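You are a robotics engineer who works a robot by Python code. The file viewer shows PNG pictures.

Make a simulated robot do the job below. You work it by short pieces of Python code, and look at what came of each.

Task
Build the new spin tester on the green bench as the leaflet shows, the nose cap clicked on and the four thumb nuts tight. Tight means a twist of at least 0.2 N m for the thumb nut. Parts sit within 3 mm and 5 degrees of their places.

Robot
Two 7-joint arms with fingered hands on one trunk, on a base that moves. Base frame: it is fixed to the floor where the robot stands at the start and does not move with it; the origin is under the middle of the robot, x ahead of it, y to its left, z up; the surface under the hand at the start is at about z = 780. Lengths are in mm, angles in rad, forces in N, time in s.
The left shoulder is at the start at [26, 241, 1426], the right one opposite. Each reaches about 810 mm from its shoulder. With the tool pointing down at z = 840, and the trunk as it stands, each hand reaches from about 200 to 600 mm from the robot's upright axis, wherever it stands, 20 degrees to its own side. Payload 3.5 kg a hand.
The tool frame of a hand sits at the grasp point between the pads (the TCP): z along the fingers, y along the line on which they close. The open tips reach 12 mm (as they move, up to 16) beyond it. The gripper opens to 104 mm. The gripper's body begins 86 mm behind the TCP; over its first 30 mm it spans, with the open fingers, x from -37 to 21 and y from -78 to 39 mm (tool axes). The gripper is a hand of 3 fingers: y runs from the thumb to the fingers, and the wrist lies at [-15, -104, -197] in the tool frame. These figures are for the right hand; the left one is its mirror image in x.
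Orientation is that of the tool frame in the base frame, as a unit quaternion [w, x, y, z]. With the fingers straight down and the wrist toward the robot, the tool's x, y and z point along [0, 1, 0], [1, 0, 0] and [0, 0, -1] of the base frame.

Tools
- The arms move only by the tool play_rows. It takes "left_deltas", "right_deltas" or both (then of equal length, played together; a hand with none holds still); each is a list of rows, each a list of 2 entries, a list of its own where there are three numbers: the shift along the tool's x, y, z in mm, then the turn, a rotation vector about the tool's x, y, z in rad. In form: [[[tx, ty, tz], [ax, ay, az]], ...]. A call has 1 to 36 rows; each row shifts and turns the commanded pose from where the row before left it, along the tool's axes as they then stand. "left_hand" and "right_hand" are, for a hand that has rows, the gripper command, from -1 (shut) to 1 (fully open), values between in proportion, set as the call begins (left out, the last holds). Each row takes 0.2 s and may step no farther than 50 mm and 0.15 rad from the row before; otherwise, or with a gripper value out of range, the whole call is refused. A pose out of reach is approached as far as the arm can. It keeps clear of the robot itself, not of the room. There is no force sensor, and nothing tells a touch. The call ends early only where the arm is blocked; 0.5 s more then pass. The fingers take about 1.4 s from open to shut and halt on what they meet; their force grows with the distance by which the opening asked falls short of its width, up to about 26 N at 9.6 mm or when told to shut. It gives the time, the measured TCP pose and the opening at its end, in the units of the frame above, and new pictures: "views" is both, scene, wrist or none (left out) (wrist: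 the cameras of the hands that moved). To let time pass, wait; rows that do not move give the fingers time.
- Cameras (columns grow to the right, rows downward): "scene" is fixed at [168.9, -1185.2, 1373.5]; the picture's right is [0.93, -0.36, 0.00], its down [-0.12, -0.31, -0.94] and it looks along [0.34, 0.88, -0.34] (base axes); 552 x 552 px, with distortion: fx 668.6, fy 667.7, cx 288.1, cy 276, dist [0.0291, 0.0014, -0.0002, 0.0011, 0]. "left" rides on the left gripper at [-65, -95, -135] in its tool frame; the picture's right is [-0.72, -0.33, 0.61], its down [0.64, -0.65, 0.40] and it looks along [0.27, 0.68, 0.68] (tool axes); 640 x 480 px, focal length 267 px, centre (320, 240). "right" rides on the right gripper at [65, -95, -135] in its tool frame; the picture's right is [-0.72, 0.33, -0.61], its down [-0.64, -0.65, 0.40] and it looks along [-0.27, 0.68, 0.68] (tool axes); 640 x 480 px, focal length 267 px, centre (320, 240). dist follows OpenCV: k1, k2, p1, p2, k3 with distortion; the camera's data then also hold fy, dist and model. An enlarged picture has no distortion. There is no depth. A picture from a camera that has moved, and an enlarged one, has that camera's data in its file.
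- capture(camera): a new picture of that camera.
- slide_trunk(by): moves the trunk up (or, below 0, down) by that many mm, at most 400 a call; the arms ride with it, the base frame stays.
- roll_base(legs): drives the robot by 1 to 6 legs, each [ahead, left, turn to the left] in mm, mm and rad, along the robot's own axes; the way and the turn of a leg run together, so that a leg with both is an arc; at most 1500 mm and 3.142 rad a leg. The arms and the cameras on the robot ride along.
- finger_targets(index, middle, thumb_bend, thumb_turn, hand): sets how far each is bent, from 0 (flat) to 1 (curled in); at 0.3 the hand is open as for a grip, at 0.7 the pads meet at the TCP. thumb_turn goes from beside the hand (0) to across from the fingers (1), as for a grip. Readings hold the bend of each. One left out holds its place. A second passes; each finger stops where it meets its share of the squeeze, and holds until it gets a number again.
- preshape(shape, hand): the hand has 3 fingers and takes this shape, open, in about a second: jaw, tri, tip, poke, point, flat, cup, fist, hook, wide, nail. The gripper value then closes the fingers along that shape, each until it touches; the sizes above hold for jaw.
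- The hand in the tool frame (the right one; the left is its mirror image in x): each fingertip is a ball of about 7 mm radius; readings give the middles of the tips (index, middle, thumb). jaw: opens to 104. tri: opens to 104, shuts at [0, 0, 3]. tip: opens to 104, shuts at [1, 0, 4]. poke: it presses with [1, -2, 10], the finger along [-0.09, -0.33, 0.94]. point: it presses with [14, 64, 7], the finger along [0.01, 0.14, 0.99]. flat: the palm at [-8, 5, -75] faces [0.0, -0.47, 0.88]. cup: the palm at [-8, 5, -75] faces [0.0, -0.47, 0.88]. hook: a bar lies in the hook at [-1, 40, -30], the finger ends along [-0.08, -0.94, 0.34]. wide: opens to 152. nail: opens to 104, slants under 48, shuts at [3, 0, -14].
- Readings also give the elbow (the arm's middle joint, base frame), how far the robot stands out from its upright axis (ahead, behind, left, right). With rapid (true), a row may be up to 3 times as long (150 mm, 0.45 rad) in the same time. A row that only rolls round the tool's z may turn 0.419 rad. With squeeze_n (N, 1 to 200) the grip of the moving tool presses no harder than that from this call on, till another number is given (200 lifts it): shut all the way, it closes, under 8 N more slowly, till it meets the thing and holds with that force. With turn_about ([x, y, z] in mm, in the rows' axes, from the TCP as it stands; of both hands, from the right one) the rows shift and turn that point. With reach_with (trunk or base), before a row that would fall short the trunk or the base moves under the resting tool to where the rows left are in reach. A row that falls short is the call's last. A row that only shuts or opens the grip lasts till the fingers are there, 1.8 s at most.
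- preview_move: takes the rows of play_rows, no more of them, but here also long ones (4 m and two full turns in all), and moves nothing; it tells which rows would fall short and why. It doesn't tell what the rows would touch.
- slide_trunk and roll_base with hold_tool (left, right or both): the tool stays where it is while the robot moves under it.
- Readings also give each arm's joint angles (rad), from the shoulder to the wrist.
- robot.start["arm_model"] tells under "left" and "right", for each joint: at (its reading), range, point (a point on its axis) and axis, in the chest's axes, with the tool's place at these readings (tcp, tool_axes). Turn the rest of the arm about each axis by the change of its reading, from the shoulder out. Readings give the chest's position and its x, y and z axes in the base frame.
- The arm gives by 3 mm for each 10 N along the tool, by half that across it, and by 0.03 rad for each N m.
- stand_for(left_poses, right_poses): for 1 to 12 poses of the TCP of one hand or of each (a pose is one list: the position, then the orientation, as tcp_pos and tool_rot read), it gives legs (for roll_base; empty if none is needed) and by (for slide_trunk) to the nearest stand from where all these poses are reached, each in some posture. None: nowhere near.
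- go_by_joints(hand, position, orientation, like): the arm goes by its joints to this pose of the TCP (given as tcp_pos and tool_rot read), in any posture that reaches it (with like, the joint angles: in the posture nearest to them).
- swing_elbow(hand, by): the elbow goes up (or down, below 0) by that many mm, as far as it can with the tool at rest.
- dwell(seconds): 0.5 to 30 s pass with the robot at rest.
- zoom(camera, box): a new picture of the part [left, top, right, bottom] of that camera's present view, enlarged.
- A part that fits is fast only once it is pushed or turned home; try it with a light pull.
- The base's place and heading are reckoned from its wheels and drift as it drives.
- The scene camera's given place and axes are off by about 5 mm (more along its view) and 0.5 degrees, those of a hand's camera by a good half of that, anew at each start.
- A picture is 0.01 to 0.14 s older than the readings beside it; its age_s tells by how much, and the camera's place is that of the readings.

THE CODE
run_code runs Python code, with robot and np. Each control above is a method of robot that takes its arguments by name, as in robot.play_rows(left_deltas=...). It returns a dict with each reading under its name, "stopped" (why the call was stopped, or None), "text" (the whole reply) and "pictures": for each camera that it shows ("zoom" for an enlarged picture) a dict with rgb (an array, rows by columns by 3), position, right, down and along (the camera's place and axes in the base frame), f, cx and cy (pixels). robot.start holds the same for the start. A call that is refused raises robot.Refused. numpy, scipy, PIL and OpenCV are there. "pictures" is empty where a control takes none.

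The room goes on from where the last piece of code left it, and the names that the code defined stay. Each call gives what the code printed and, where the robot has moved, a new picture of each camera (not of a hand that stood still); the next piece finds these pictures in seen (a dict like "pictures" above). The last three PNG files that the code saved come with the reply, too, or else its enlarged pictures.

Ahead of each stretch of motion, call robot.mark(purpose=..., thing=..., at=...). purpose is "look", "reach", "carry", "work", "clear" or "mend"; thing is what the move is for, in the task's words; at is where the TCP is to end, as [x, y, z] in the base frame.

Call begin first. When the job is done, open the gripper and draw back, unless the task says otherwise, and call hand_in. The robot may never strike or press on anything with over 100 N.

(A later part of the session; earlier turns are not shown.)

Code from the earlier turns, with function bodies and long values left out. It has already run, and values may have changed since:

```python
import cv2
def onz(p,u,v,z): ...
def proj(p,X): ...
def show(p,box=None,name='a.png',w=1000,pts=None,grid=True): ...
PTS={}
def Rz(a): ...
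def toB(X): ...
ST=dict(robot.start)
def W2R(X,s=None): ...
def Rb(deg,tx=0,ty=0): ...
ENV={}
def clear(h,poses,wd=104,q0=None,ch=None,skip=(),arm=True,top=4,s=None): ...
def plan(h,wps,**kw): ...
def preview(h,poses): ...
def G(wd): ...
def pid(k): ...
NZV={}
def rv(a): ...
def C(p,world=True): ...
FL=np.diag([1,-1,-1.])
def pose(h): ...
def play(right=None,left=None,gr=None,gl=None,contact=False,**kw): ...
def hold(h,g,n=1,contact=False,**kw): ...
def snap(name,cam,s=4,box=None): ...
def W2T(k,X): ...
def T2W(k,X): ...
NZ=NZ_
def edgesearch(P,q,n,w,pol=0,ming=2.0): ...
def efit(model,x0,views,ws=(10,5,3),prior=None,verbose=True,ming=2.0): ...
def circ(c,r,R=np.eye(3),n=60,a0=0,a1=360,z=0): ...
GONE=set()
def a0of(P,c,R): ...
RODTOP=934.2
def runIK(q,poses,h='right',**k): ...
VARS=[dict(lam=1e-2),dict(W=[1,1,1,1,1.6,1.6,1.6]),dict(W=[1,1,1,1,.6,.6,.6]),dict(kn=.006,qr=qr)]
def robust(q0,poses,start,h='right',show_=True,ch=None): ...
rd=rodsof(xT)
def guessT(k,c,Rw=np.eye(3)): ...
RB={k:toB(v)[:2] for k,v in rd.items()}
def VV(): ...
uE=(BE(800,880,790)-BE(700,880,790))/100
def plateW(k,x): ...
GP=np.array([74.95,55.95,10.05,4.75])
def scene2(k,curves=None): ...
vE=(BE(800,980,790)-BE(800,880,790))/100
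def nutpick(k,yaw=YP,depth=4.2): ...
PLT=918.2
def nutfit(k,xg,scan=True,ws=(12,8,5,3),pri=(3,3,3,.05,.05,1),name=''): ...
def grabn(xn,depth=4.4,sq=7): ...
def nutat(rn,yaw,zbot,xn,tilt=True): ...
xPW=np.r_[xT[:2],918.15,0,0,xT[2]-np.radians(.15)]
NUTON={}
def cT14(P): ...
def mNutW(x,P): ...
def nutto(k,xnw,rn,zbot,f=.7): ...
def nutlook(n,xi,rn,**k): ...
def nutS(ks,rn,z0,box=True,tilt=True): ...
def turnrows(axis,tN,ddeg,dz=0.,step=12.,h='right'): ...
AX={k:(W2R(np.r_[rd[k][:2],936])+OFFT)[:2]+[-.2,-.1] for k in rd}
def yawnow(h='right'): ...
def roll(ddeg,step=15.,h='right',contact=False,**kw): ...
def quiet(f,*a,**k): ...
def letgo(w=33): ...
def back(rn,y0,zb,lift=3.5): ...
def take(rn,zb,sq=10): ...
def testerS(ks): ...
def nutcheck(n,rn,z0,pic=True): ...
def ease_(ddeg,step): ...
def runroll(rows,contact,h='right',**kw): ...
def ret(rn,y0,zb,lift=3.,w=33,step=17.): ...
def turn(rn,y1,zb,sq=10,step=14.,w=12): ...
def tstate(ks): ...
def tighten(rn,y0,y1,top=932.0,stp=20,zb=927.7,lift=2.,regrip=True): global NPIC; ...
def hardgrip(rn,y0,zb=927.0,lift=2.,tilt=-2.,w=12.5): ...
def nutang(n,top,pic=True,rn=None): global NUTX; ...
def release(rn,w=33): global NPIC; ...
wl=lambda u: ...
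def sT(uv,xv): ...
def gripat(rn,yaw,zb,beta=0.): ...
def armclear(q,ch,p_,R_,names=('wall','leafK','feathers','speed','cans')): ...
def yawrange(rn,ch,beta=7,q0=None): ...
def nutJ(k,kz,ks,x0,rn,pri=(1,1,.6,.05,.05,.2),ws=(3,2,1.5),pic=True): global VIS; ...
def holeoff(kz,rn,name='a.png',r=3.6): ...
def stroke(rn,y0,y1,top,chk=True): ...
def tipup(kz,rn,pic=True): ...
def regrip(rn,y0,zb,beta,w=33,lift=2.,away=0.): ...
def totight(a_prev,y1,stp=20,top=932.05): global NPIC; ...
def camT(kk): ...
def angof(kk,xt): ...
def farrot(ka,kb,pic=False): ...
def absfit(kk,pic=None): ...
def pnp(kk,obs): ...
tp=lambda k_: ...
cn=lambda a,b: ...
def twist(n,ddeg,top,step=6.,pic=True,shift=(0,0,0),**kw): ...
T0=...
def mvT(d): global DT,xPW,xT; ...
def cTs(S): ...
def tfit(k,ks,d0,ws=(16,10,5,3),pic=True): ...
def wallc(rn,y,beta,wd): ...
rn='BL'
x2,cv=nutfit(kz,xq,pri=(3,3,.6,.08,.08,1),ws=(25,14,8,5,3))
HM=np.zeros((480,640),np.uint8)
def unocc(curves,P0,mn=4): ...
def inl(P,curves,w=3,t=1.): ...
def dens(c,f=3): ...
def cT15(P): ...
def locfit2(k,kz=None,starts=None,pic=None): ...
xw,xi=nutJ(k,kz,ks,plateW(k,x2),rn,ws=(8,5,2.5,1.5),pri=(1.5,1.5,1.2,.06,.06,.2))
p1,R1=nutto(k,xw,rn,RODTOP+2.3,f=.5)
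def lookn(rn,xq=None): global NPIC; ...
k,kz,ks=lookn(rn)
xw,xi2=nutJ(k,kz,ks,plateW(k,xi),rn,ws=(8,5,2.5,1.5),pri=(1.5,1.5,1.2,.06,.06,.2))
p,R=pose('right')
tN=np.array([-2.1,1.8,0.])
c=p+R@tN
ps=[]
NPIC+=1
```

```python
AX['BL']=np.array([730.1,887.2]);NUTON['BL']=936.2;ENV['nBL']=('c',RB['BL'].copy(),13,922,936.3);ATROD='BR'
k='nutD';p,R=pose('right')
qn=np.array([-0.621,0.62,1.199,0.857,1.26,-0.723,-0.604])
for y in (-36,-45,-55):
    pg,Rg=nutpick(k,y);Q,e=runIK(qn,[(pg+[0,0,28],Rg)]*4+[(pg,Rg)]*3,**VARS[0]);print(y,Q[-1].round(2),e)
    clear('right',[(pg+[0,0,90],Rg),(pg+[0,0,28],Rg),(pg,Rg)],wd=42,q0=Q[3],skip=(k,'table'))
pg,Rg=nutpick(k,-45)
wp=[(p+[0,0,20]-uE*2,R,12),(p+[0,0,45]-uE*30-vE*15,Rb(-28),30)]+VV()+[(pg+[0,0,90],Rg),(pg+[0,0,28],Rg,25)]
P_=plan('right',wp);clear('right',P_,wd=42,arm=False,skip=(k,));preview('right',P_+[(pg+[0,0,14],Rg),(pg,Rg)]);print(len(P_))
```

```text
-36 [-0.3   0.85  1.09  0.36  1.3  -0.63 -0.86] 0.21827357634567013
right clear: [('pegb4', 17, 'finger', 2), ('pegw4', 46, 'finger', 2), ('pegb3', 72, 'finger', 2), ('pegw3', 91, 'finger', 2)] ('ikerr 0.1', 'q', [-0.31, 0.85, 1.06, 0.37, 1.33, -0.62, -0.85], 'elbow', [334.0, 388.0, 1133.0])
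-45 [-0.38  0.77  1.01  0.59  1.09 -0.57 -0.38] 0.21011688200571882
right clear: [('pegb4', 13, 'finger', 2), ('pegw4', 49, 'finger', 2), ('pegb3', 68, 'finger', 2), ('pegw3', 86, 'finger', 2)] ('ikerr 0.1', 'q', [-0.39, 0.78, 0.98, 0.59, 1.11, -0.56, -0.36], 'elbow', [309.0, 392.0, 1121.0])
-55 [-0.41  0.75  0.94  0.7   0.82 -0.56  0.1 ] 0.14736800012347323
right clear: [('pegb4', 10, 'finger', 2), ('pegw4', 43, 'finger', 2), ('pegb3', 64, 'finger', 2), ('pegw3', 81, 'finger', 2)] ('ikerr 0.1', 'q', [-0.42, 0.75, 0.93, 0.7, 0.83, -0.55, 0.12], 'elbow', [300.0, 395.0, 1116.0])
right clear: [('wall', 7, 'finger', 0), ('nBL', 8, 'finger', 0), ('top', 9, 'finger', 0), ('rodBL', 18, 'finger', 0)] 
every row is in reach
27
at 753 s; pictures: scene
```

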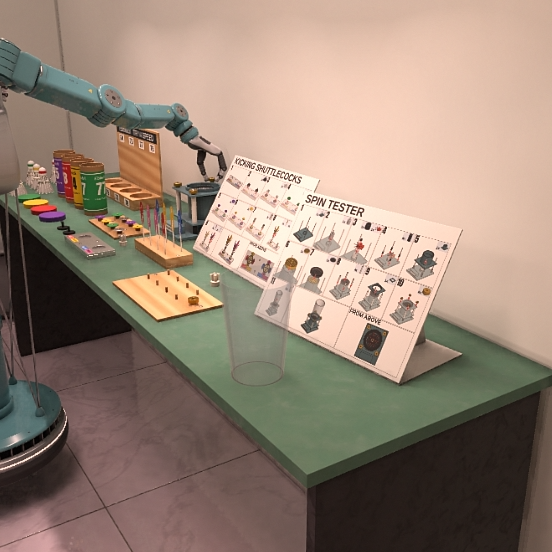

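```python
robot.mark(purpose='clear',thing='thumb nut',at=[float(v) for v in p+[0,0,20]])
hold('right',G(36),1,contact=True)
robot.mark(purpose='reach',thing='thumb nut',at=[float(v) for v in pg])
play(right=P_,gr=G(40))
kz='R%dz'%NPIC;NPIC+=1
Z=snap(kz,'right',6,box=[240,270,346,350]);xn,cv=nutfit(kz,guessT(kz,PTS[k]),pri=(3,3,.5,.004,.004,1),ws=(20,12,8,5,3));show(Z,name='a.png',w=800,pts=cv)
```

```text
right meas-cmd [ 0.  -0.2 -0.5] [ 0.01 -0.17  0.06]
right t 754.5 tcp [729.39 889.9  935.3 ] benchW [901.6 736.3 935.3] yaw/tilt [-35.91  -1.46  -0.9 ] w 35.0 q [1.117, 0.262, -0.517, 0.476, -0.052, -1.164, 1.182] elbowB [ 552.  687. 1181.] tips [[6.0, 25.0, 4.0], [-11.3, 25.2, 4.6], [0.3, -25.9, 3.7]]
right meas-cmd [-1.7 -0.7  2.9] [-0.15 -0.12 -0.24]
right t 760.3 tcp [468.96 207.97 831.49] benchW [520.5 113.7 831.5] yaw/tilt [-45.2   -0.15  -0.05] w 39.3 q [-0.496, 0.723, 1.072, 0.819, 0.97, -0.663, -0.176] elbowB [ 279.  391. 1120.] tips [[6.4, 27.1, 4.1], [-11.1, 26.9, 3.8], [0.6, -28.0, 3.1]]
R280z nut in tool [-2.31  1.59 30.88] ang [  0.7  -0.4 -72.1] [] score 64
a.png origin 0 0 scale 1.25
at 760 s; pictures: scene, right, a.png
```

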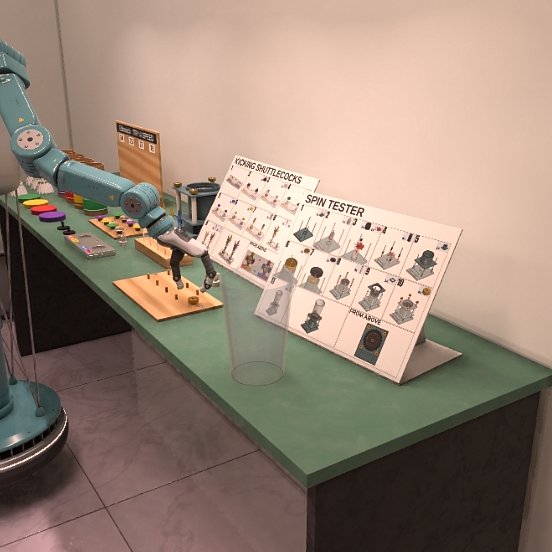

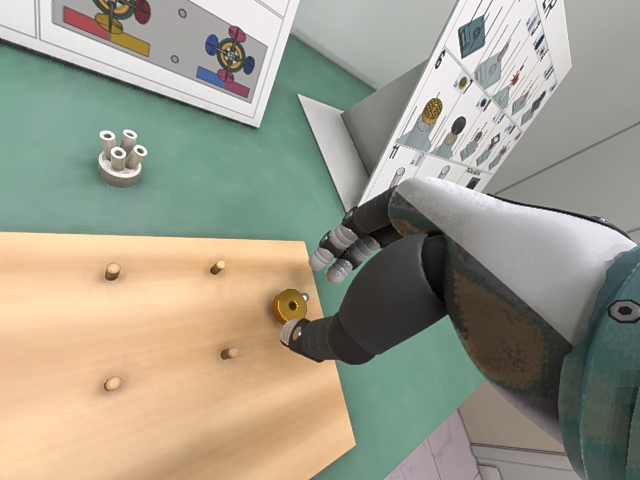

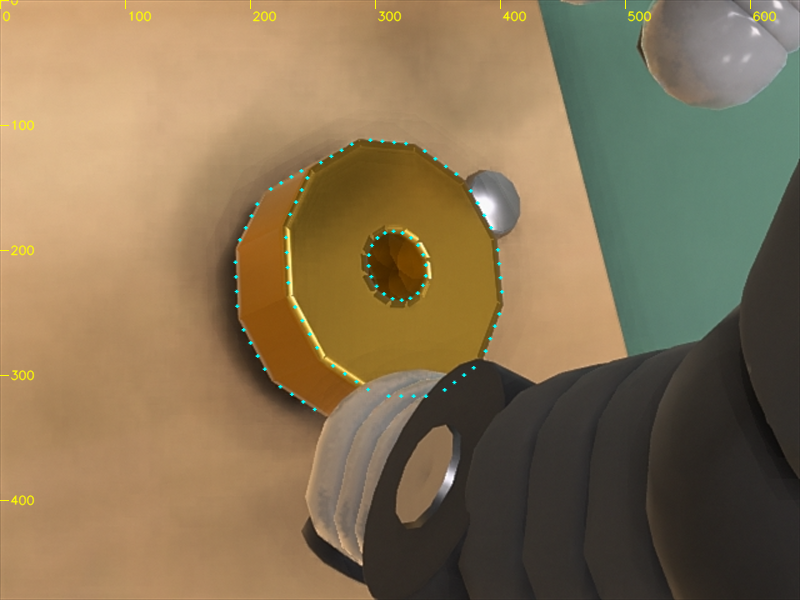

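```python
Zc=C(kz);xs=onz(Zc,392,163,789.);t=W2T(kz,xs);print(t.round(1),(t-FL@xn[:3]).round(1))
pt,Rt=nutat('BR',-25,RODTOP+7,np.r_[FL.T@[-2.5,2,0],0,0,0],tilt=False)
q=np.array([0.45,0.6,-0.35,1.6,0.35,-1.2,0.6])
for y in (-10,-25,-40,-50):
    g=gripat('BR',y,932.3,-1.5);Qy,e=runIK(q,[g]*8,**VARS[0]);q=Qy[-1];print(y,q.round(2),round(e,1),armclear(q,None,*g));clear('right',[g],wd=34,q0=q,skip=('top','rodBR','wBR'))
```

```text
[-13.9  21.4  42.6] [-11.6  19.8  11.7]
-10 [ 0.75  0.64 -0.27  1.    0.35 -1.04  0.51] 0.0 (np.float64(27.17060035868235), 'wall', 'palm')
right clear: [('tcollar', 2, 'finger', 0), ('wall', 9, 'finger', 0), ('scr', 14, 'finger', 0), ('duct', 23, 'finger', 0)] ('ikerr 0.0', 'q', [0.75, 0.64, -0.27, 1.0, 0.35, -1.04, 0.51], 'elbow', [512.0, 549.0, 1132.0])
-25 [ 0.79  0.57 -0.28  0.97  0.14 -1.16  0.81] 0.0 (np.float64(25.361486968352438), 'wall', 'palm')
right clear: [('tcollar', -1, 'finger', 0), ('wall', 12, 'finger', 0), ('scr', 12, 'finger', 0), ('duct', 21, 'finger', 0)] ('ikerr 0.0', 'q', [0.79, 0.57, -0.28, 0.97, 0.14, -1.16, 0.81], 'elbow', [519.0, 571.0, 1131.0])
-40 [ 0.88  0.49 -0.29  0.84 -0.03 -1.26  1.05] 0.1 (np.float64(25.06072517427242), 'wall', 'palm')
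right clear: [('tcollar', -3, 'finger', 0), ('scr', 11, 'finger', 0), ('wall', 15, 'finger', 0), ('duct', 21, 'finger', 0)] ('ikerr 0.0', 'q', [0.88, 0.49, -0.29, 0.84, -0.03, -1.26, 1.05], 'elbow', [530.0, 599.0, 1141.0])
-50 [ 0.97  0.44 -0.3   0.69 -0.12 -1.3   1.21] 0.1 (np.float64(25.712632412584526), 'wall', 'palm')
right clear: [('tcollar', -3, 'finger', 0), ('scr', 12, 'finger', 0), ('wall', 19, 'finger', 0), ('duct', 21, 'finger', 0)] ('ikerr 0.0', 'q', [0.97, 0.44, -0.3, 0.69, -0.12, -1.3, 1.21], 'elbow', [541.0, 621.0, 1156.0])
at 760 s; pictures: none, as the robot has not moved
```

```python
grabn(xn,depth=3.3,sq=6)
print(ST['right_width'],ST['right_fingertips'])
rn='BR'
robot.mark(purpose='carry',thing='thumb nut',at=[float(v) for v in nutat(rn,-10,PLT+4,np.r_[FL.T@[-2.3,.9,-.4],0,0,0],False)[0]])
p,R=pose('right');play(right=plan('right',[(p+[0,0,12],R,8),(p+[0,0,40],R,20)],rnd=4))
kz='R%dz'%NPIC;NPIC+=1
Z=snap(kz,'right',6,box=[250,255,356,335]);xg=xn.copy();xg[:3]=FL.T@[-2.6,1.8,.6];xq,cv=nutfit(kz,xg,pri=(2,2,.6,.06,.06,1),ws=(20,12,8,5,3));show(Z,name='a.png',w=800,pts=cv)
GONE.add(k);ENV.pop(k)
for kk,pts_ in (('R277z',[(5,237),(100,268)]),('R278z',[(5,217),(135,245)]),('R277',[(10,864),(1000,1180)])):
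    print(kk,[toB(onz(C(kk),a_,b_,780.3)).round(1).tolist() for a_,b_ in pts_])
```

```text
right meas-cmd [-0.3  0.   0.4] [-0.04 -0.07 -0.03]
right t 761.7 tcp [469.79 207.67 801.  ] benchW [521.3 113.2 801. ] yaw/tilt [-45.22  -0.19  -0.05] w 39.1 q [-0.372, 0.763, 1.035, 0.595, 1.058, -0.576, -0.374] elbowB [ 310.  395. 1118.] tips [[6.4, 27.1, 4.1], [-11.1, 26.9, 3.8], [0.6, -28.0, 3.1]]
right meas-cmd [-0.4 -0.2 -0.6] [-0.02  0.02 -0.01]
right t 762.8 tcp [469.79 207.67 801.  ] benchW [521.3 113.2 801. ] yaw/tilt [-45.22  -0.19  -0.05] w 21.1 q [-0.372, 0.763, 1.035, 0.593, 1.058, -0.576, -0.375] elbowB [ 310.  395. 1118.] tips [[6.2, 16.5, 4.6], [-10.8, 17.7, 3.8], [0.0, -17.1, 2.5]]
21.1 [[6.2, 16.5, 4.6], [-10.8, 17.7, 3.8], [0.0, -17.1, 2.5]]
right meas-cmd [ 0.4  0.5 -1.5] [-0.08  0.03 -0.03]
right t 764.3 tcp [469.96 207.89 840.37] benchW [521.5 113.4 840.4] yaw/tilt [-45.23  -0.2   -0.09] w 19.9 q [-0.522, 0.717, 1.079, 0.862, 0.958, -0.684, -0.138] elbowB [ 275.  388. 1122.] tips [[6.2, 16.0, 4.0], [-10.8, 17.2, 2.8], [0.0, -17.1, 2.5]]
R281z nut in tool [-2.91  2.57  0.31] ang [  2.3   2.  -71.1] [] score 36
a.png origin 0 0 scale 1.25
R277z [[955.2, 708.6, 780.3], [954.8, 686.1, 780.3]]
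R278z [[955.2, 704.0, 780.3], [954.9, 673.5, 780.3]]
R277 [[957.5, 937.0, 780.3], [954.3, 709.6, 780.3]]
at 764 s; pictures: scene, right, a.png
```

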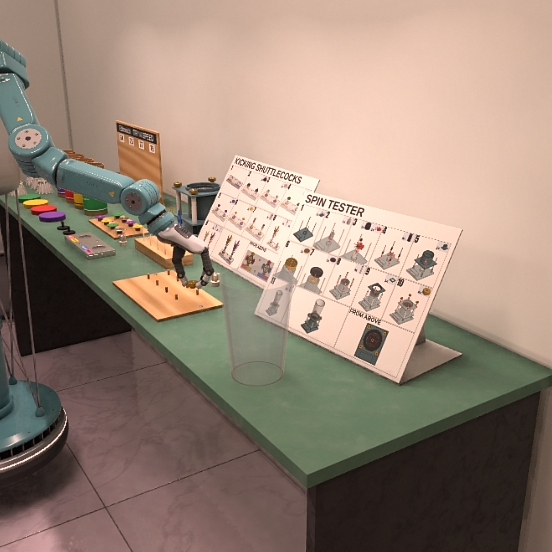

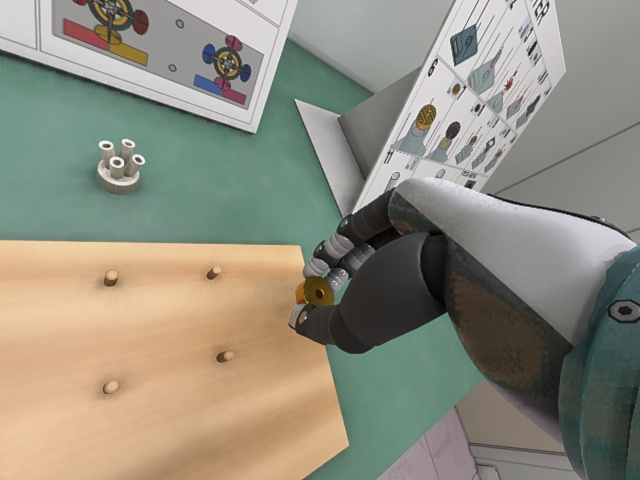

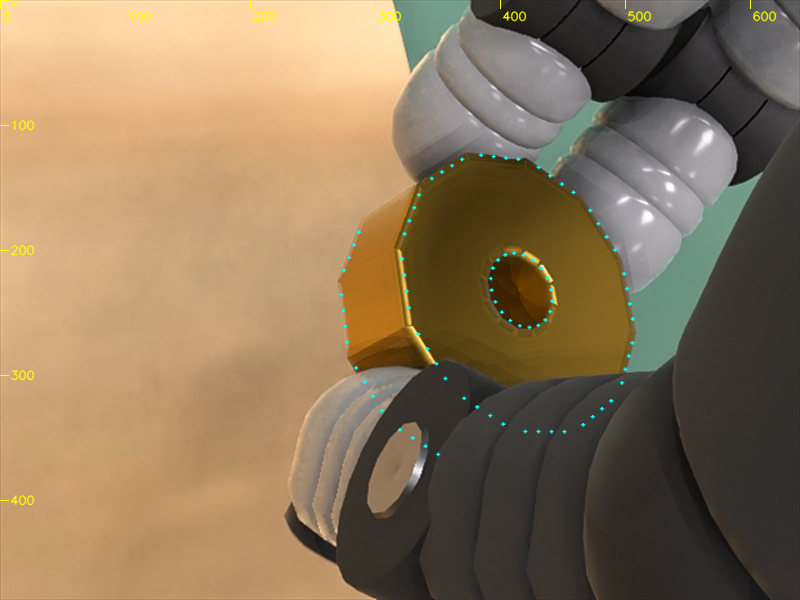

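```python
xq[:3]=FL.T@[-2.9,2.3,.3];p,R=pose('right')
Rt=Rb(28)@rv(np.radians([-2,0,0]));pt=W2R(np.r_[rd[rn][:2],RODTOP+8+14])+np.array([1.7,0.3,0])-Rt@(FL@xq[:3])-uE*1.0
wp=[(np.r_[p[:2],940],R)]+VV()[::-1]+[(pt-uE*28+vE*4+[0,0,24],Rt,30),(pt,Rt,10)]
P_=plan('right',wp);Q=robust(np.array(ST['right_joint angles']),P_,(p,R));clear('right',P_,wd=22,top=6);preview('right',P_);print(len(P_))
for j in (-8,-5,-3,-1):print(armclear(Q[2*j+1],None,*P_[j]))
print(ENV['leafK'])
```

```text
end [ 0.85  0.77 -0.37  0.83  1.08 -0.96 -0.45] err 0.2 margin [0.34 0.89 1.31 0.17 1.79 0.46 1.93] | j1 of variants [0.85, 0.85, 0.85, 0.83] errs [0, 0, 0, 0] max j2 1.12
right clear: [('wall', 13, 'finger', 28), ('rodBR', 18, 'finger', 28), ('tcollar', 26, 'finger', 28), ('top', 27, 'finger', 28), ('wBR', 34, 'finger', 28), ('scr', 39, 'finger', 28)] ('ikerr 0.1', 'q', [0.85, 0.78, -0.4, 0.83, 1.1, -0.94, -0.45], 'elbow', [525.0, 521.0, 1168.0])
every row is in reach
29
(np.float64(86.60214787475059), 'leafK', 'palm')
(np.float64(50.215638404793594), 'wall', 'palm')
(np.float64(35.51117781065943), 'wall', 'palm')
(np.float64(28.345082261374614), 'wall', 'palm')
('b', array([786.36, 301.96, 914.13]), array([209.49, 149.53,   3.  ]), array([[ 0.01,  0.5 ,  0.87],
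       [ 1.  , -0.  , -0.01],
       [ 0.  ,  0.87, -0.5 ]]))
at 764 s; pictures: scene
```

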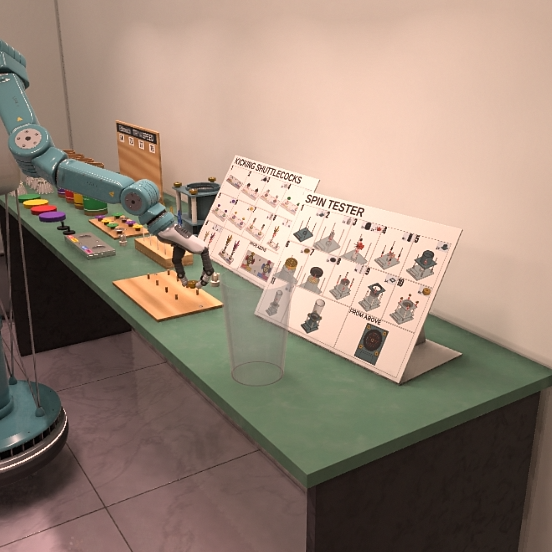

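```python
play(right=P_)
k,kz,ks=lookn(rn)
x2,cv=nutfit(kz,xq,pri=(3,3,.5,.08,.08,1),ws=(25,14,8,5,3))
xw,xi=nutJ(k,kz,ks,plateW(k,x2),rn,ws=(4,2.5,1.5),pri=(1.5,1.5,.5,.06,.06,.2))
locfit2(k,pic='b.png');show(scene2(ks),name='c.png',w=900)
```

```text
right meas-cmd [-0.9  1.4 -0.9] [0.12 0.35 0.24]
right t 770.4 tcp [741.41 769.34 955.76] benchW [891.3 615.6 955.8] yaw/tilt [28.19 -1.85  0.26] w 17.8 q [0.855, 0.768, -0.374, 0.819, 1.084, -0.958, -0.463] elbowB [ 522.  524. 1171.] tips [[7.2, 16.3, 3.6], [-11.8, 16.8, 4.5], [0.0, -17.1, 2.5]]
R282 nz [-3.13 -0.69  0.79] [ 0.2  -0.05 -0.18] inl [336, 332, 330, 326, 324, 323, 321, 195, 144] of 388
R282z nut in tool [-3.    1.88  0.34] ang [  1.4  -0.8 -71.7] [] score 31
fit [736.64 793.23 956.28   0.02   0.01   1.1 ] inliers 24 of 88 rms 0.37
bottom off [-3.02  1.25] top off [-2.91  0.92] bottom z 942.29 above tip 8.09
in tool [-3.12  2.    0.48] [  1.8  -1.  -69.6]
a.png origin 0 0 scale 1.4062
R282 nz [-3.13 -0.69  0.79] [ 0.2  -0.05 -0.18] inl [336, 332, 330, 326, 324, 323, 321, 195, 144] of 388
b.png origin 0 562 scale 0.7364
c.png origin 0 0 scale 1.6304
at 770 s; pictures: scene, right, a.png, b.png, c.png
```

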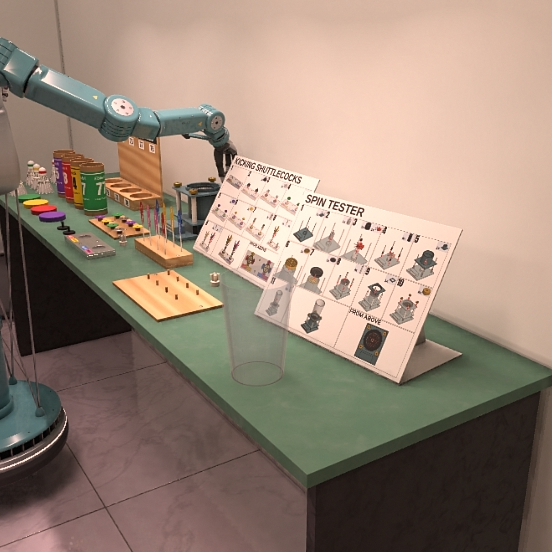

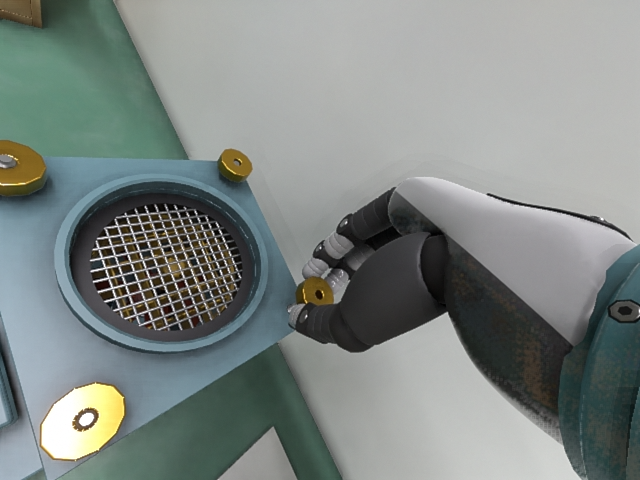

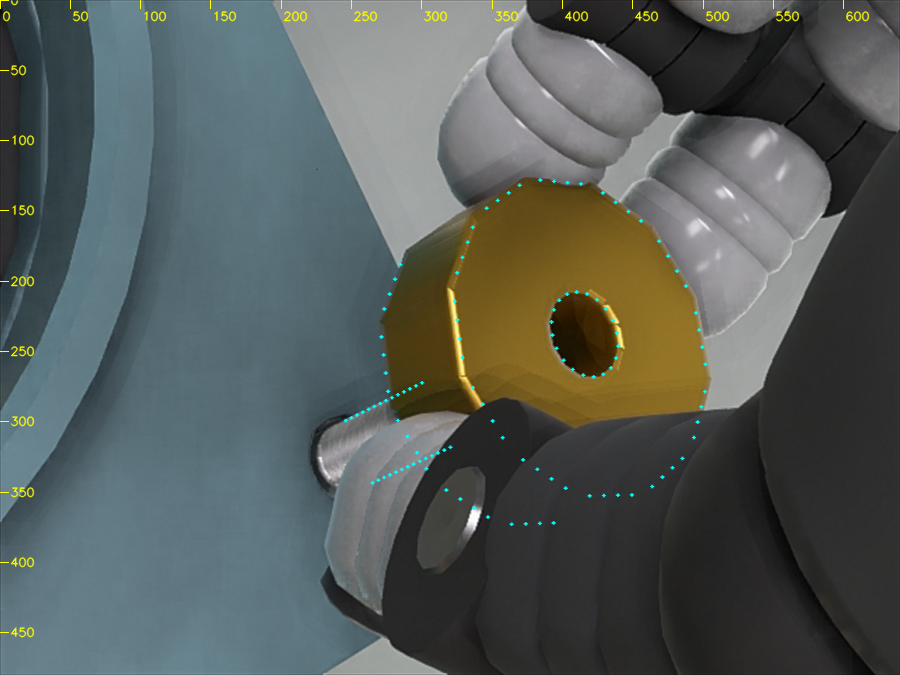

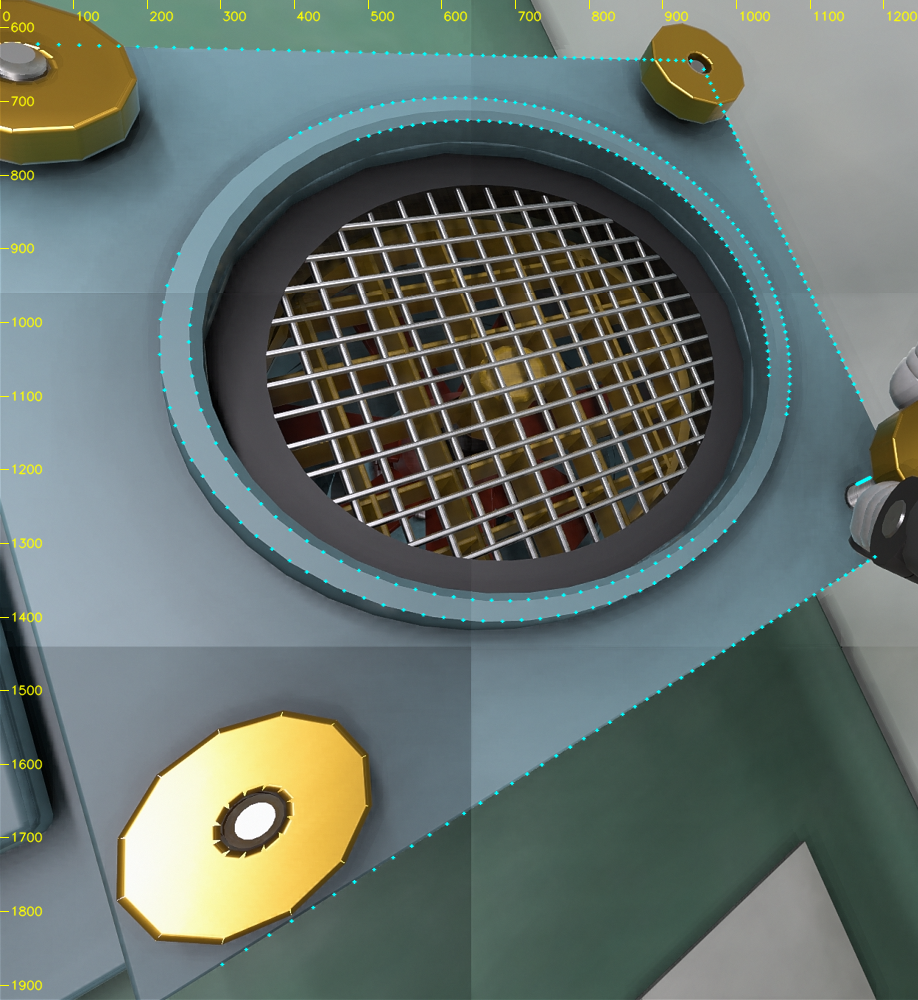

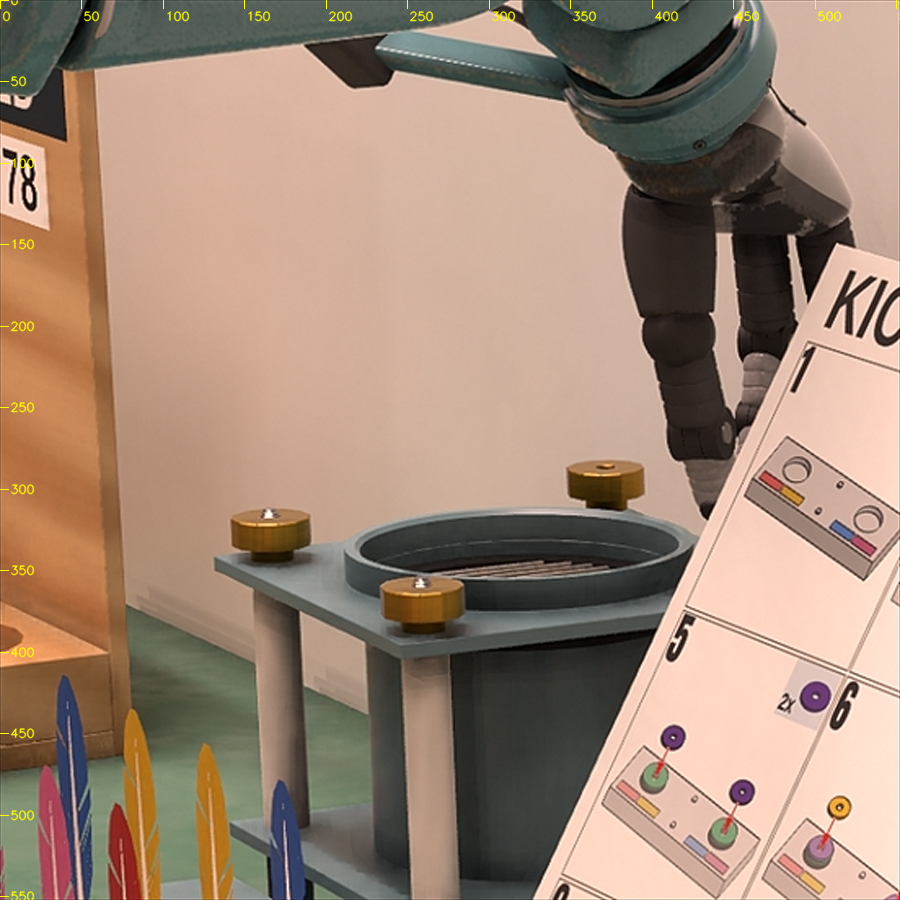

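```python
xw[:3]-=0.1*uE+0.3*vE
p1,R1=nutto(k,xw,rn,RODTOP+2.3,f=.3);p,R=pose('right');print((p1-p).round(2));tN=np.array([-3.0,1.9,0.]);c=p1+R1@tN
ps=[(p+(p1-p)*.45+[0,0,1.2],R),(p+(p1-p)*.9+[0,0,1.2],R1),(p1,R1)]
for dz,dy in ((1.5,-.5),(3.2,-2),(4.6,-4),(5.5,-6)):
    Rn=Rz(np.radians(dy))@R1;ps.append((c-[0,0,dz]-Rn@tN,Rn))
play(right=ps+[ps[-1]],contact=True)
k,kz,ks=lookn(rn)
xw,xi2=nutJ(k,kz,ks,plateW(k,xi),rn,ws=(8,5,2.5,1.5),pri=(1.5,1.5,.6,.06,.06,.2));print(ST['right_fingertips'])
```

```text
[ 3.19 -0.28 -5.81]
right meas-cmd [-0.2 -0.1  0.8] [ 0.16 -0.2  -0.27]
right t 772.1 tcp [744.73 769.41 944.45] benchW [894.6 615.  944.5] yaw/tilt [22.2  -1.77 -0.17] w 17.8 q [0.826, 0.759, -0.387, 0.848, 0.984, -0.904, -0.291] elbowB [ 521.  525. 1162.] tips [[7.2, 16.3, 3.6], [-11.8, 16.8, 4.5], [0.0, -17.1, 2.5]]
R283 nz [-3.13 -0.73  0.47] [ 0.27 -0.28 -0.24] inl [305, 302, 300, 299, 295, 295, 295, 134, 85] of 362
fit [741.3  793.02 944.03   0.02  -0.02   0.93] inliers 21 of 84 rms 0.46
bottom off [ 1.88 -0.05] top off [ 1.6 -0.3] bottom z 930.04 above tip -4.16
in tool [-3.68  2.74  1.62] [  0.7  -0.6 -73.4]
a.png origin 0 0 scale 1.4062
[[7.2, 16.3, 3.6], [-11.8, 16.8, 4.5], [0.0, -17.1, 2.5]]
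at 772 s; pictures: scene, right, a.png
```

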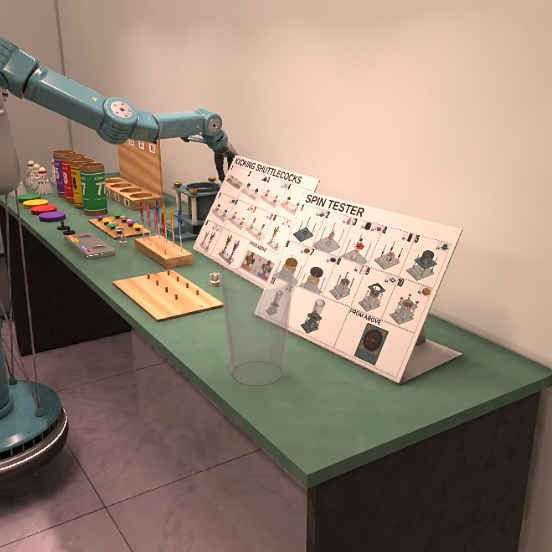

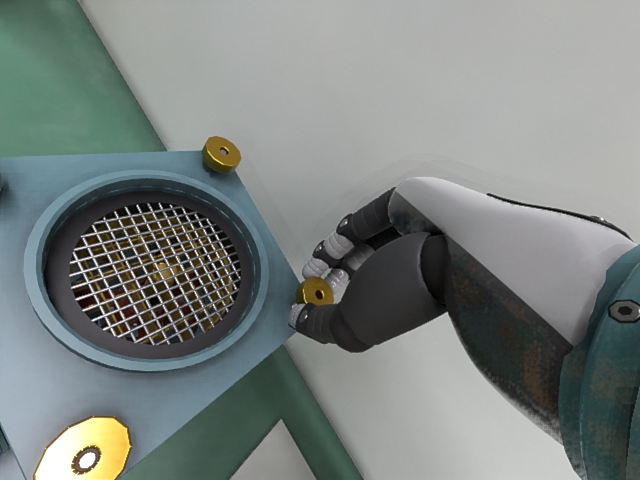

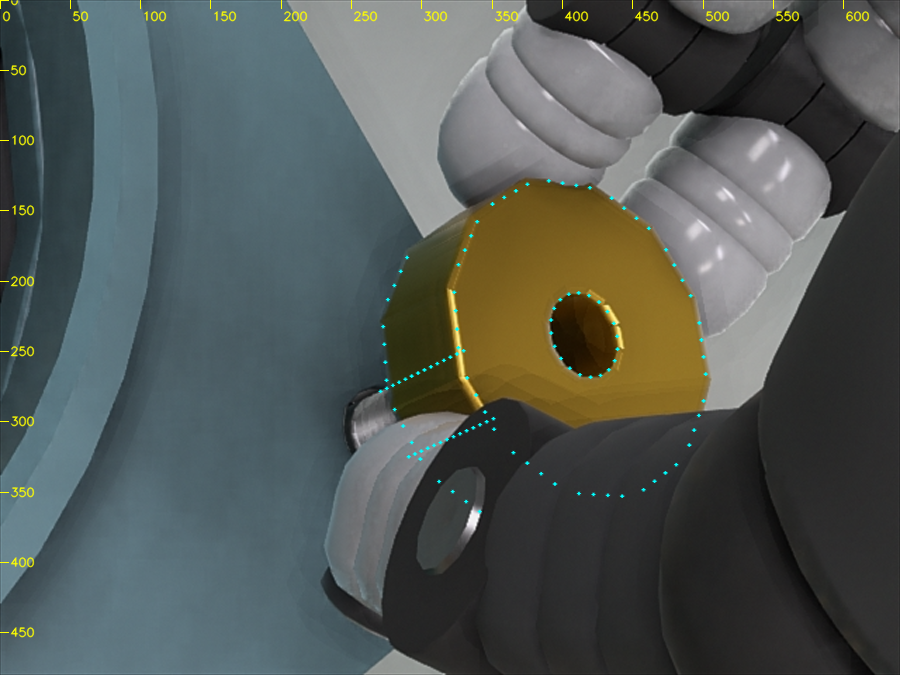

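```python
p,R=pose('right');tN=np.array([-2.9,1.7,0.]);c=p+R@tN-uE*.2;print(c.round(2),AX[rn])
robot.mark(purpose='work',thing='thumb nut',at=[float(v) for v in p-[0,0,9.5]])
ps=[]
for dz,dy in ((1.5,-1.5),(4,-4),(6.5,-8),(8.2,-13),(9.1,-20),(9.5,-27),(9.6,-34),(9.7,-40),(9.7,-43)):
    Rn=Rz(np.radians(dy))@R;ps.append((c-[0,0,dz]-Rn@tN,Rn))
clear('right',ps,wd=20,skip=('rodBR',));preview('right',ps);play(right=ps+[ps[-1]],contact=True)
k,kz,ks=lookn(rn);show(C(kz),name='a.png',w=900);print(ST['right_fingertips'])
```

```text
[747.59 767.96 944.51] [746.11 767.02]
right clear: [('tcollar', 4, 'finger', 8), ('top', 5, 'finger', 7), ('wall', 8, 'finger', 3), ('wBR', 13, 'finger', 7)] ('ikerr 0.1', 'q', [0.81, 0.65, -0.42, 0.98, 0.28, -1.1, 0.81], 'elbow', [520.0, 554.0, 1141.0])
every row is in reach
right meas-cmd [-0.   0.4  0.7] [ 0.   -0.07 -0.13]
right t 774.3 tcp [746.32 771.08 934.75] benchW [896.4 616.4 934.8] yaw/tilt [-20.8   -1.77  -0.17] w 17.9 q [0.803, 0.639, -0.405, 0.977, 0.264, -1.105, 0.803] elbowB [ 520.  556. 1138.] tips [[5.8, 15.5, 3.5], [-11.8, 16.8, 4.5], [0.0, -17.1, 2.5]]
R284 nz [-3.94 -0.32  0.01] [-0.3  -0.5   0.06] inl [206, 204, 203, 202, 200, 197, 195, 120, 80] of 250
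a.png origin 0 0 scale 1.4062
[[5.8, 15.5, 3.5], [-11.8, 16.8, 4.5], [0.0, -17.1, 2.5]]
at 774 s; pictures: scene, right, a.png
```

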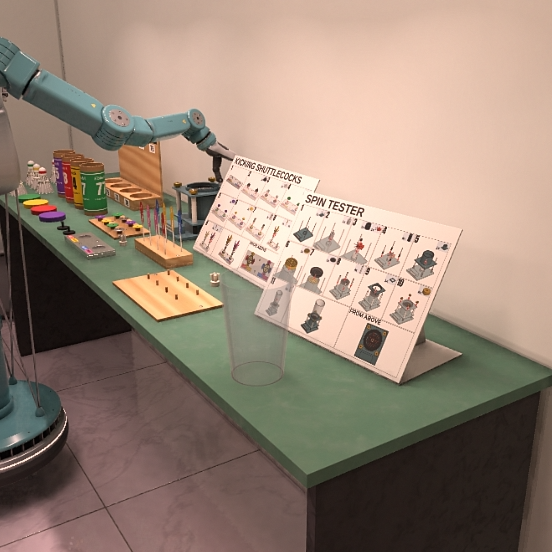

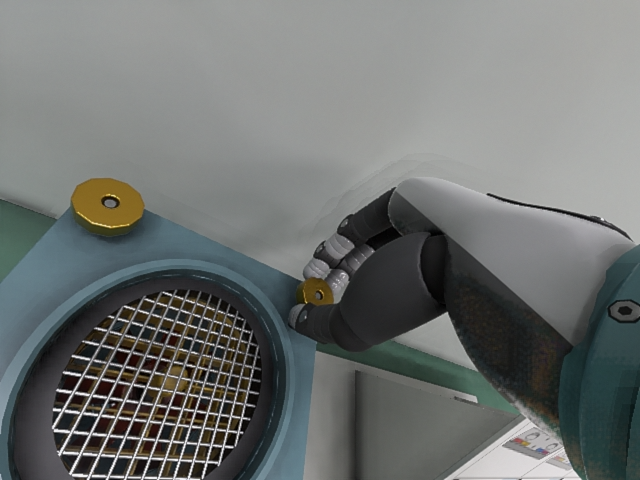

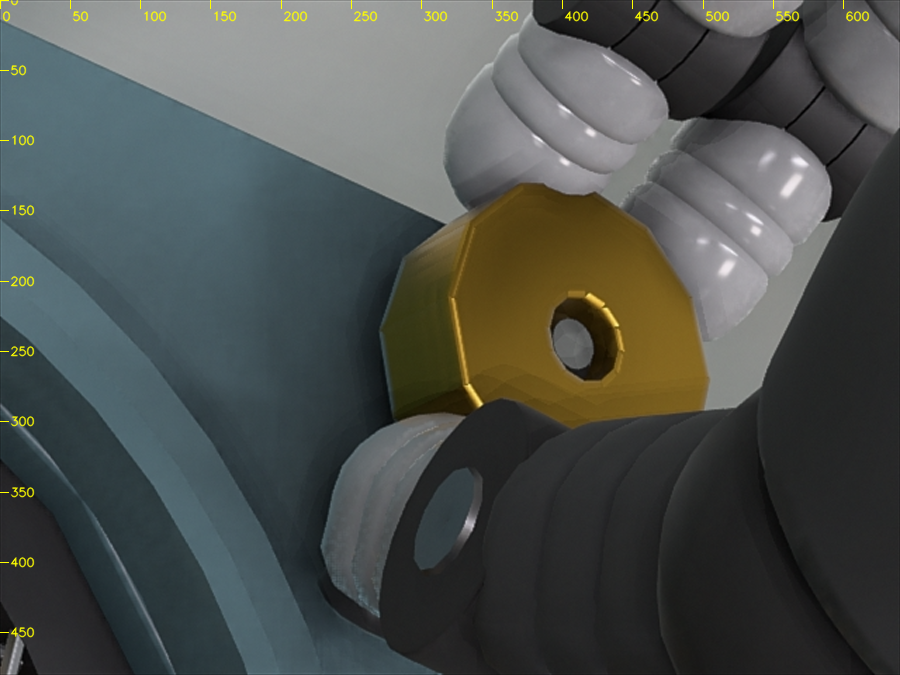

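```python
AX['BR']=np.array([747.6,768.0]);NUTON['BR']=936.2
S=scene2('S252');c=np.r_[T0['rd']['FR'][:2],0];ray_=c-S['position'];ray_[2]=0;ray_/=np.linalg.norm(ray_);sdv=np.array([ray_[1],-ray_[0],0])
g=[proj(S,np.linspace(c+sdv*y+[0,0,920],c+sdv*y+[0,0,1060],29)) for y in (0,50,55,60,-25,-30)]
show(S,name='a.png',w=1100,box=[170,100,420,400],pts=g);print(np.degrees(np.arctan2(sdv@vE,sdv@uE)))
ch0=None
for beta in (-2,-5):
    for rn_ in ('BR',):
        q=np.array(ST['right_joint angles'])
        for y in (-70,-65,-60,-55,30,40,45,50,55,60):
            g_=gripat(rn_,y,930,beta);Qy,e=runIK(np.array(ST['right_joint angles']),[gripat(rn_,yy,930,beta) for yy in np.linspace(-20,y,12)],**VARS[0]);q=Qy[-1];a_=armclear(q,None,*g_);print(beta,y,q.round(2),round(e,1),round(a_[0]),a_[1:])
```

```text
a.png origin 170 100 scale 3.6667
-23.694520633680103
-2 -70 [ 1.22  0.33 -0.46  0.2  -0.14 -1.24  1.58] 16.0 13 ('wall', 'cam')
-2 -65 [ 1.22  0.33 -0.47  0.2  -0.13 -1.21  1.5 ] 7.4 24 ('wall', 'cam')
-2 -60 [ 1.16  0.37 -0.46  0.32 -0.1  -1.23  1.42] 0.2 26 ('wall', 'palm')
-2 -55 [ 1.05  0.43 -0.44  0.55 -0.06 -1.28  1.34] 0.1 25 ('wall', 'palm')
-2 30 [ 0.89  0.72 -0.38  0.67  1.13 -0.91 -0.61] 0.2 25 ('wall', 'palm')
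-2 40 [ 1.08  0.65 -0.36  0.32  1.24 -0.97 -1.05] 0.2 18 ('leafK', 'palm')
-2 45 [ 1.15  0.63 -0.35  0.2   1.27 -0.99 -1.21] 7.4 14 ('leafK', 'palm')
-2 50 [ 1.15  0.64 -0.35  0.2   1.28 -1.03 -1.3 ] 16.0 10 ('leafK', 'palm')
-2 55 [ 1.24  0.61 -0.35  0.03  1.28 -1.07 -1.47] 27.7 7 ('leafK', 'palm')
-2 60 [ 1.01  0.69 -0.33  0.44  1.31 -1.11 -1.31] 37.9 6 ('leafK', 'palm')
-5 -70 [ 1.21  0.31 -0.46  0.2  -0.2  -1.25  1.61] 15.7 16 ('wall', 'cam')
-5 -65 [ 1.21  0.32 -0.46  0.2  -0.19 -1.21  1.54] 6.2 27 ('wall', 'cam')
-5 -60 [ 1.11  0.37 -0.45  0.4  -0.16 -1.26  1.45] 0.2 28 ('wall', 'palm')
-5 -55 [ 1.02  0.42 -0.44  0.6  -0.12 -1.3   1.37] 0.2 28 ('wall', 'palm')
-5 30 [ 0.84  0.76 -0.41  0.74  1.21 -0.85 -0.6 ] 0.2 27 ('leafK', 'palm')
-5 40 [ 0.99  0.7  -0.38  0.46  1.34 -0.94 -1.01] 0.2 14 ('leafK', 'palm')
-5 45 [ 1.13  0.65 -0.38  0.2   1.37 -0.98 -1.26] 4.3 8 ('leafK', 'palm')
-5 50 [ 1.13  0.65 -0.37  0.2   1.39 -1.02 -1.34] 13.7 3 ('leafK', 'palm')
-5 55 [ 1.21  0.62 -0.37  0.05  1.39 -1.06 -1.5 ] 25.3 0 ('leafK', 'palm')
-5 60 [ 1.08  0.68 -0.37  0.3   1.41 -1.09 -1.43] 33.6 -2 ('leafK', 'palm')
at 774 s; pictures: a.png
```

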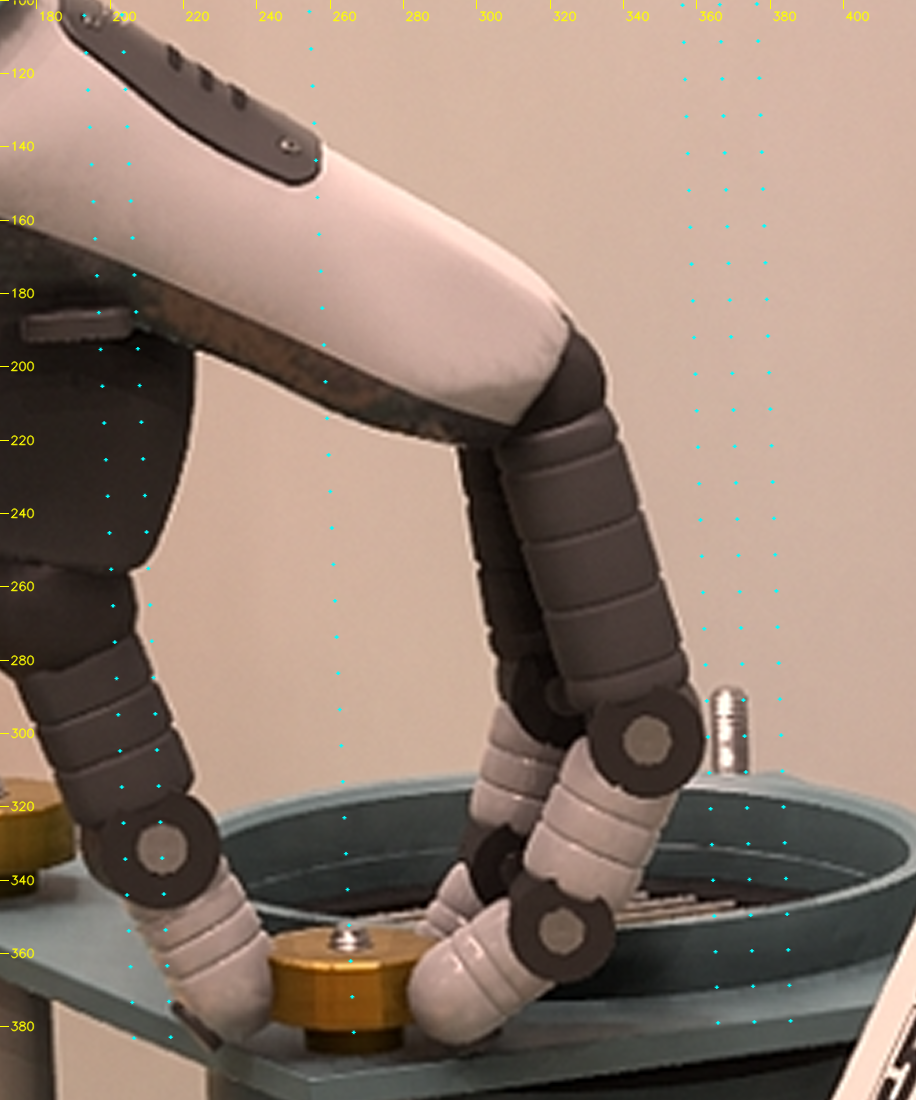

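```python
def dialR(y,gam=-14.,beta=4.):return Rb(y)@rv(np.radians([beta,0,0]))@rv(np.radians([0,gam,0]))
def dialp(rn,R_,ang,z,r=9.3,tip=(6.,24.,4.),off=(0,1.5)):
    """TCP so that the index tip's lowest point is at radius r, bench angle ang, height z"""
    d=np.cos(np.radians(ang))*uE+np.sin(np.radians(ang))*vE;yh=R_[:,1].copy();yh[2]=0
    return np.r_[AX[rn],z+7.6]+r*d-off[1]*yh/np.linalg.norm(yh)-R_@np.array(tip)
Rd=dialR(-18);p,R=pose('right')
cir=[(dialp(rn,Rd,a_,933.),Rd) for a_ in range(0,360,30)]
clear('right',cir,wd=33,skip=('rodBR','nBR'),top=5)
hold('right',G(27),1,contact=True)
pd=dialp(rn,Rd,0,939.2)
ps=plan('right',[(p+[0,0,9],R,6),(p*.6+pd*.4+[0,0,9],None,8),(pd,Rd,7)],rnd=4,ease=1.2);ps=[(a_,b_) for a_,b_ in ps]
ps=plan('right',[(p+[0,0,11],R,6),(pd+[0,0,2],Rd,7),(pd,Rd,4)],rnd=4,ease=1.2)
clear('right',ps[2:],wd=27,skip=('rodBR',),top=4);preview('right',ps);print(len(ps),(pd-p).round(1))
```

```text
right clear: [('tcollar', 10, 'finger', 1), ('top', 16, 'finger', 0), ('wall', 20, 'finger', 0), ('wBR', 21, 'finger', 7), ('scr', 25, 'finger', 1)] ('ikerr 0.1', 'q', [0.93, 0.6, -0.51, 0.89, 0.23, -1.3, 0.66], 'elbow', [537.0, 577.0, 1159.0])
right meas-cmd [-0.1  0.1  0.8] [-0.03 -0.25 -0.05]
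right t 775.4 tcp [746.32 771.08 934.75] benchW [896.4 616.4 934.8] yaw/tilt [-20.8   -1.77  -0.17] w 25.1 q [0.801, 0.641, -0.405, 0.977, 0.264, -1.105, 0.803] elbowB [ 520.  556. 1138.] tips [[6.0, 20.2, 4.2], [-10.7, 20.9, 3.7], [-0.3, -22.6, 2.5]]
right clear: [('tcollar', 9, 'finger', 0), ('wall', 13, 'finger', 0), ('top', 17, 'finger', 0), ('scr', 23, 'finger', 0)] ('ikerr 0.0', 'q', [0.94, 0.6, -0.52, 0.89, 0.23, -1.31, 0.65], 'elbow', [539.0, 579.0, 1161.0])
every row is in reach
7 [-15.   -3.8  19. ]
at 775 s; pictures: scene, right, 3943_zoom.png
```

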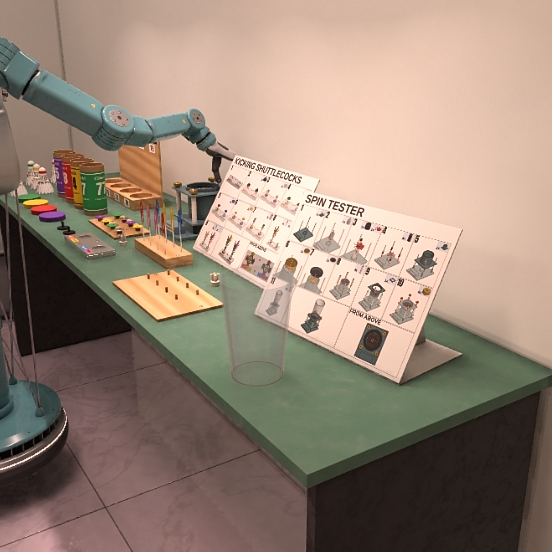

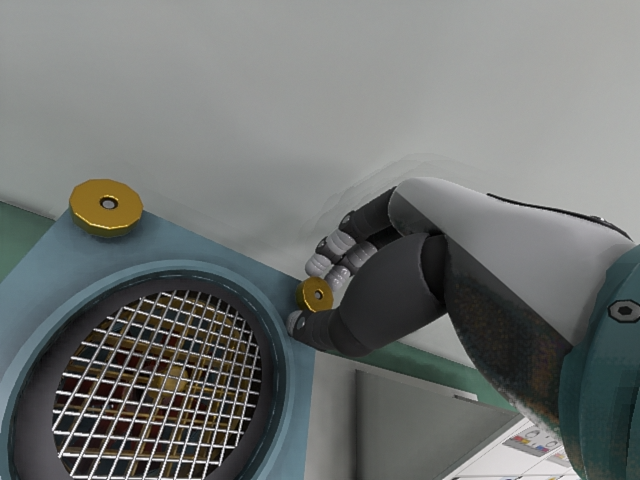

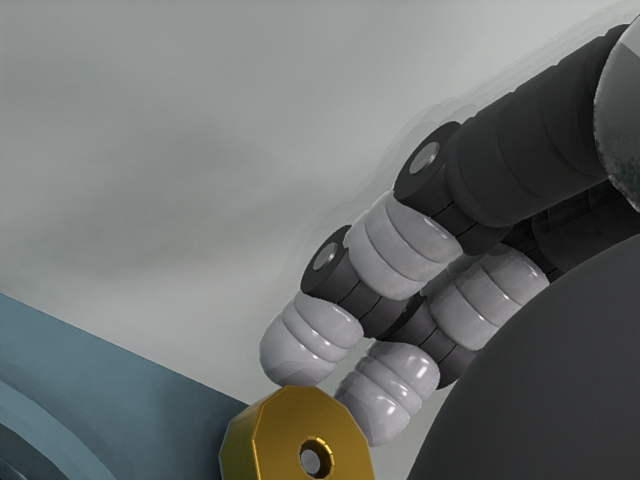

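```python
TIP=(6.,20.5,4.1);Rd=dialR(-18,-17,4);p,R=pose('right');pd=dialp(rn,Rd,0,939.2,tip=TIP)
robot.mark(purpose='reach',thing='thumb nut',at=[float(v) for v in pd-[0,0,5]])
ps=plan('right',[(p+[0,0,12],R,6),(pd+[0,0,2],Rd,7),(pd,Rd,4)],rnd=4,ease=1.2);preview('right',ps)
play(right=ps)
def lookd(rn,top,pic='a.png'):
    global NPIC
    n=NPIC;NPIC+=1;k='R%d'%n;kz=k+'z'
    snap(k,'right',4);snap(kz,'right',6,box=[245,225,365,315]);locfit2(k)
    Z=C(kz);t=T2W(k,np.array(ST['right_fingertips'][0]));d=toB(t)[:2]-RB[rn]
    print('index ball at',d.round(1),'r %.1f'%np.linalg.norm(d),'above top %.1f'%(t[2]-top),ST['right_fingertips'])
    c=np.r_[rd[rn][:2],top];show(Z,name=pic,w=900,pts=[proj(Z,circ(c,12.7,np.eye(3),36)),proj(Z,circ(c,3.36,np.eye(3),16)),proj(Z,circ(np.r_[c[:2],RODTOP],1.97,np.eye(3),12))]);return k,kz
k,kz=lookd(rn,936.2)
```

```text
every row is in reach
right meas-cmd [-0.1  0.2  1. ] [-0.09 -0.21 -0.24]
right t 777.2 tcp [734.82 767.37 954.5 ] benchW [884.5 614.8 954.5] yaw/tilt [-18.17   3.86 -17.04] w 25.2 q [0.988, 0.56, -0.539, 0.815, 0.176, -1.311, 0.637] elbowB [ 545.  592. 1165.] tips [[6.0, 20.2, 4.2], [-10.7, 20.9, 3.7], [-0.3, -22.6, 2.5]]
R285 nz [-2.51 -0.68 -0.21] [-0.24 -0.23 -0.26] inl [255, 252, 243, 243, 166, 166, 164, 157, 97] of 307
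index ball at [ 7.4 -0.4] r 7.4 above top 11.8 [[6.0, 20.2, 4.2], [-10.7, 20.9, 3.7], [-0.3, -22.6, 2.5]]
a.png origin 0 0 scale 0.7031
at 777 s; pictures: scene, right, a.png
```

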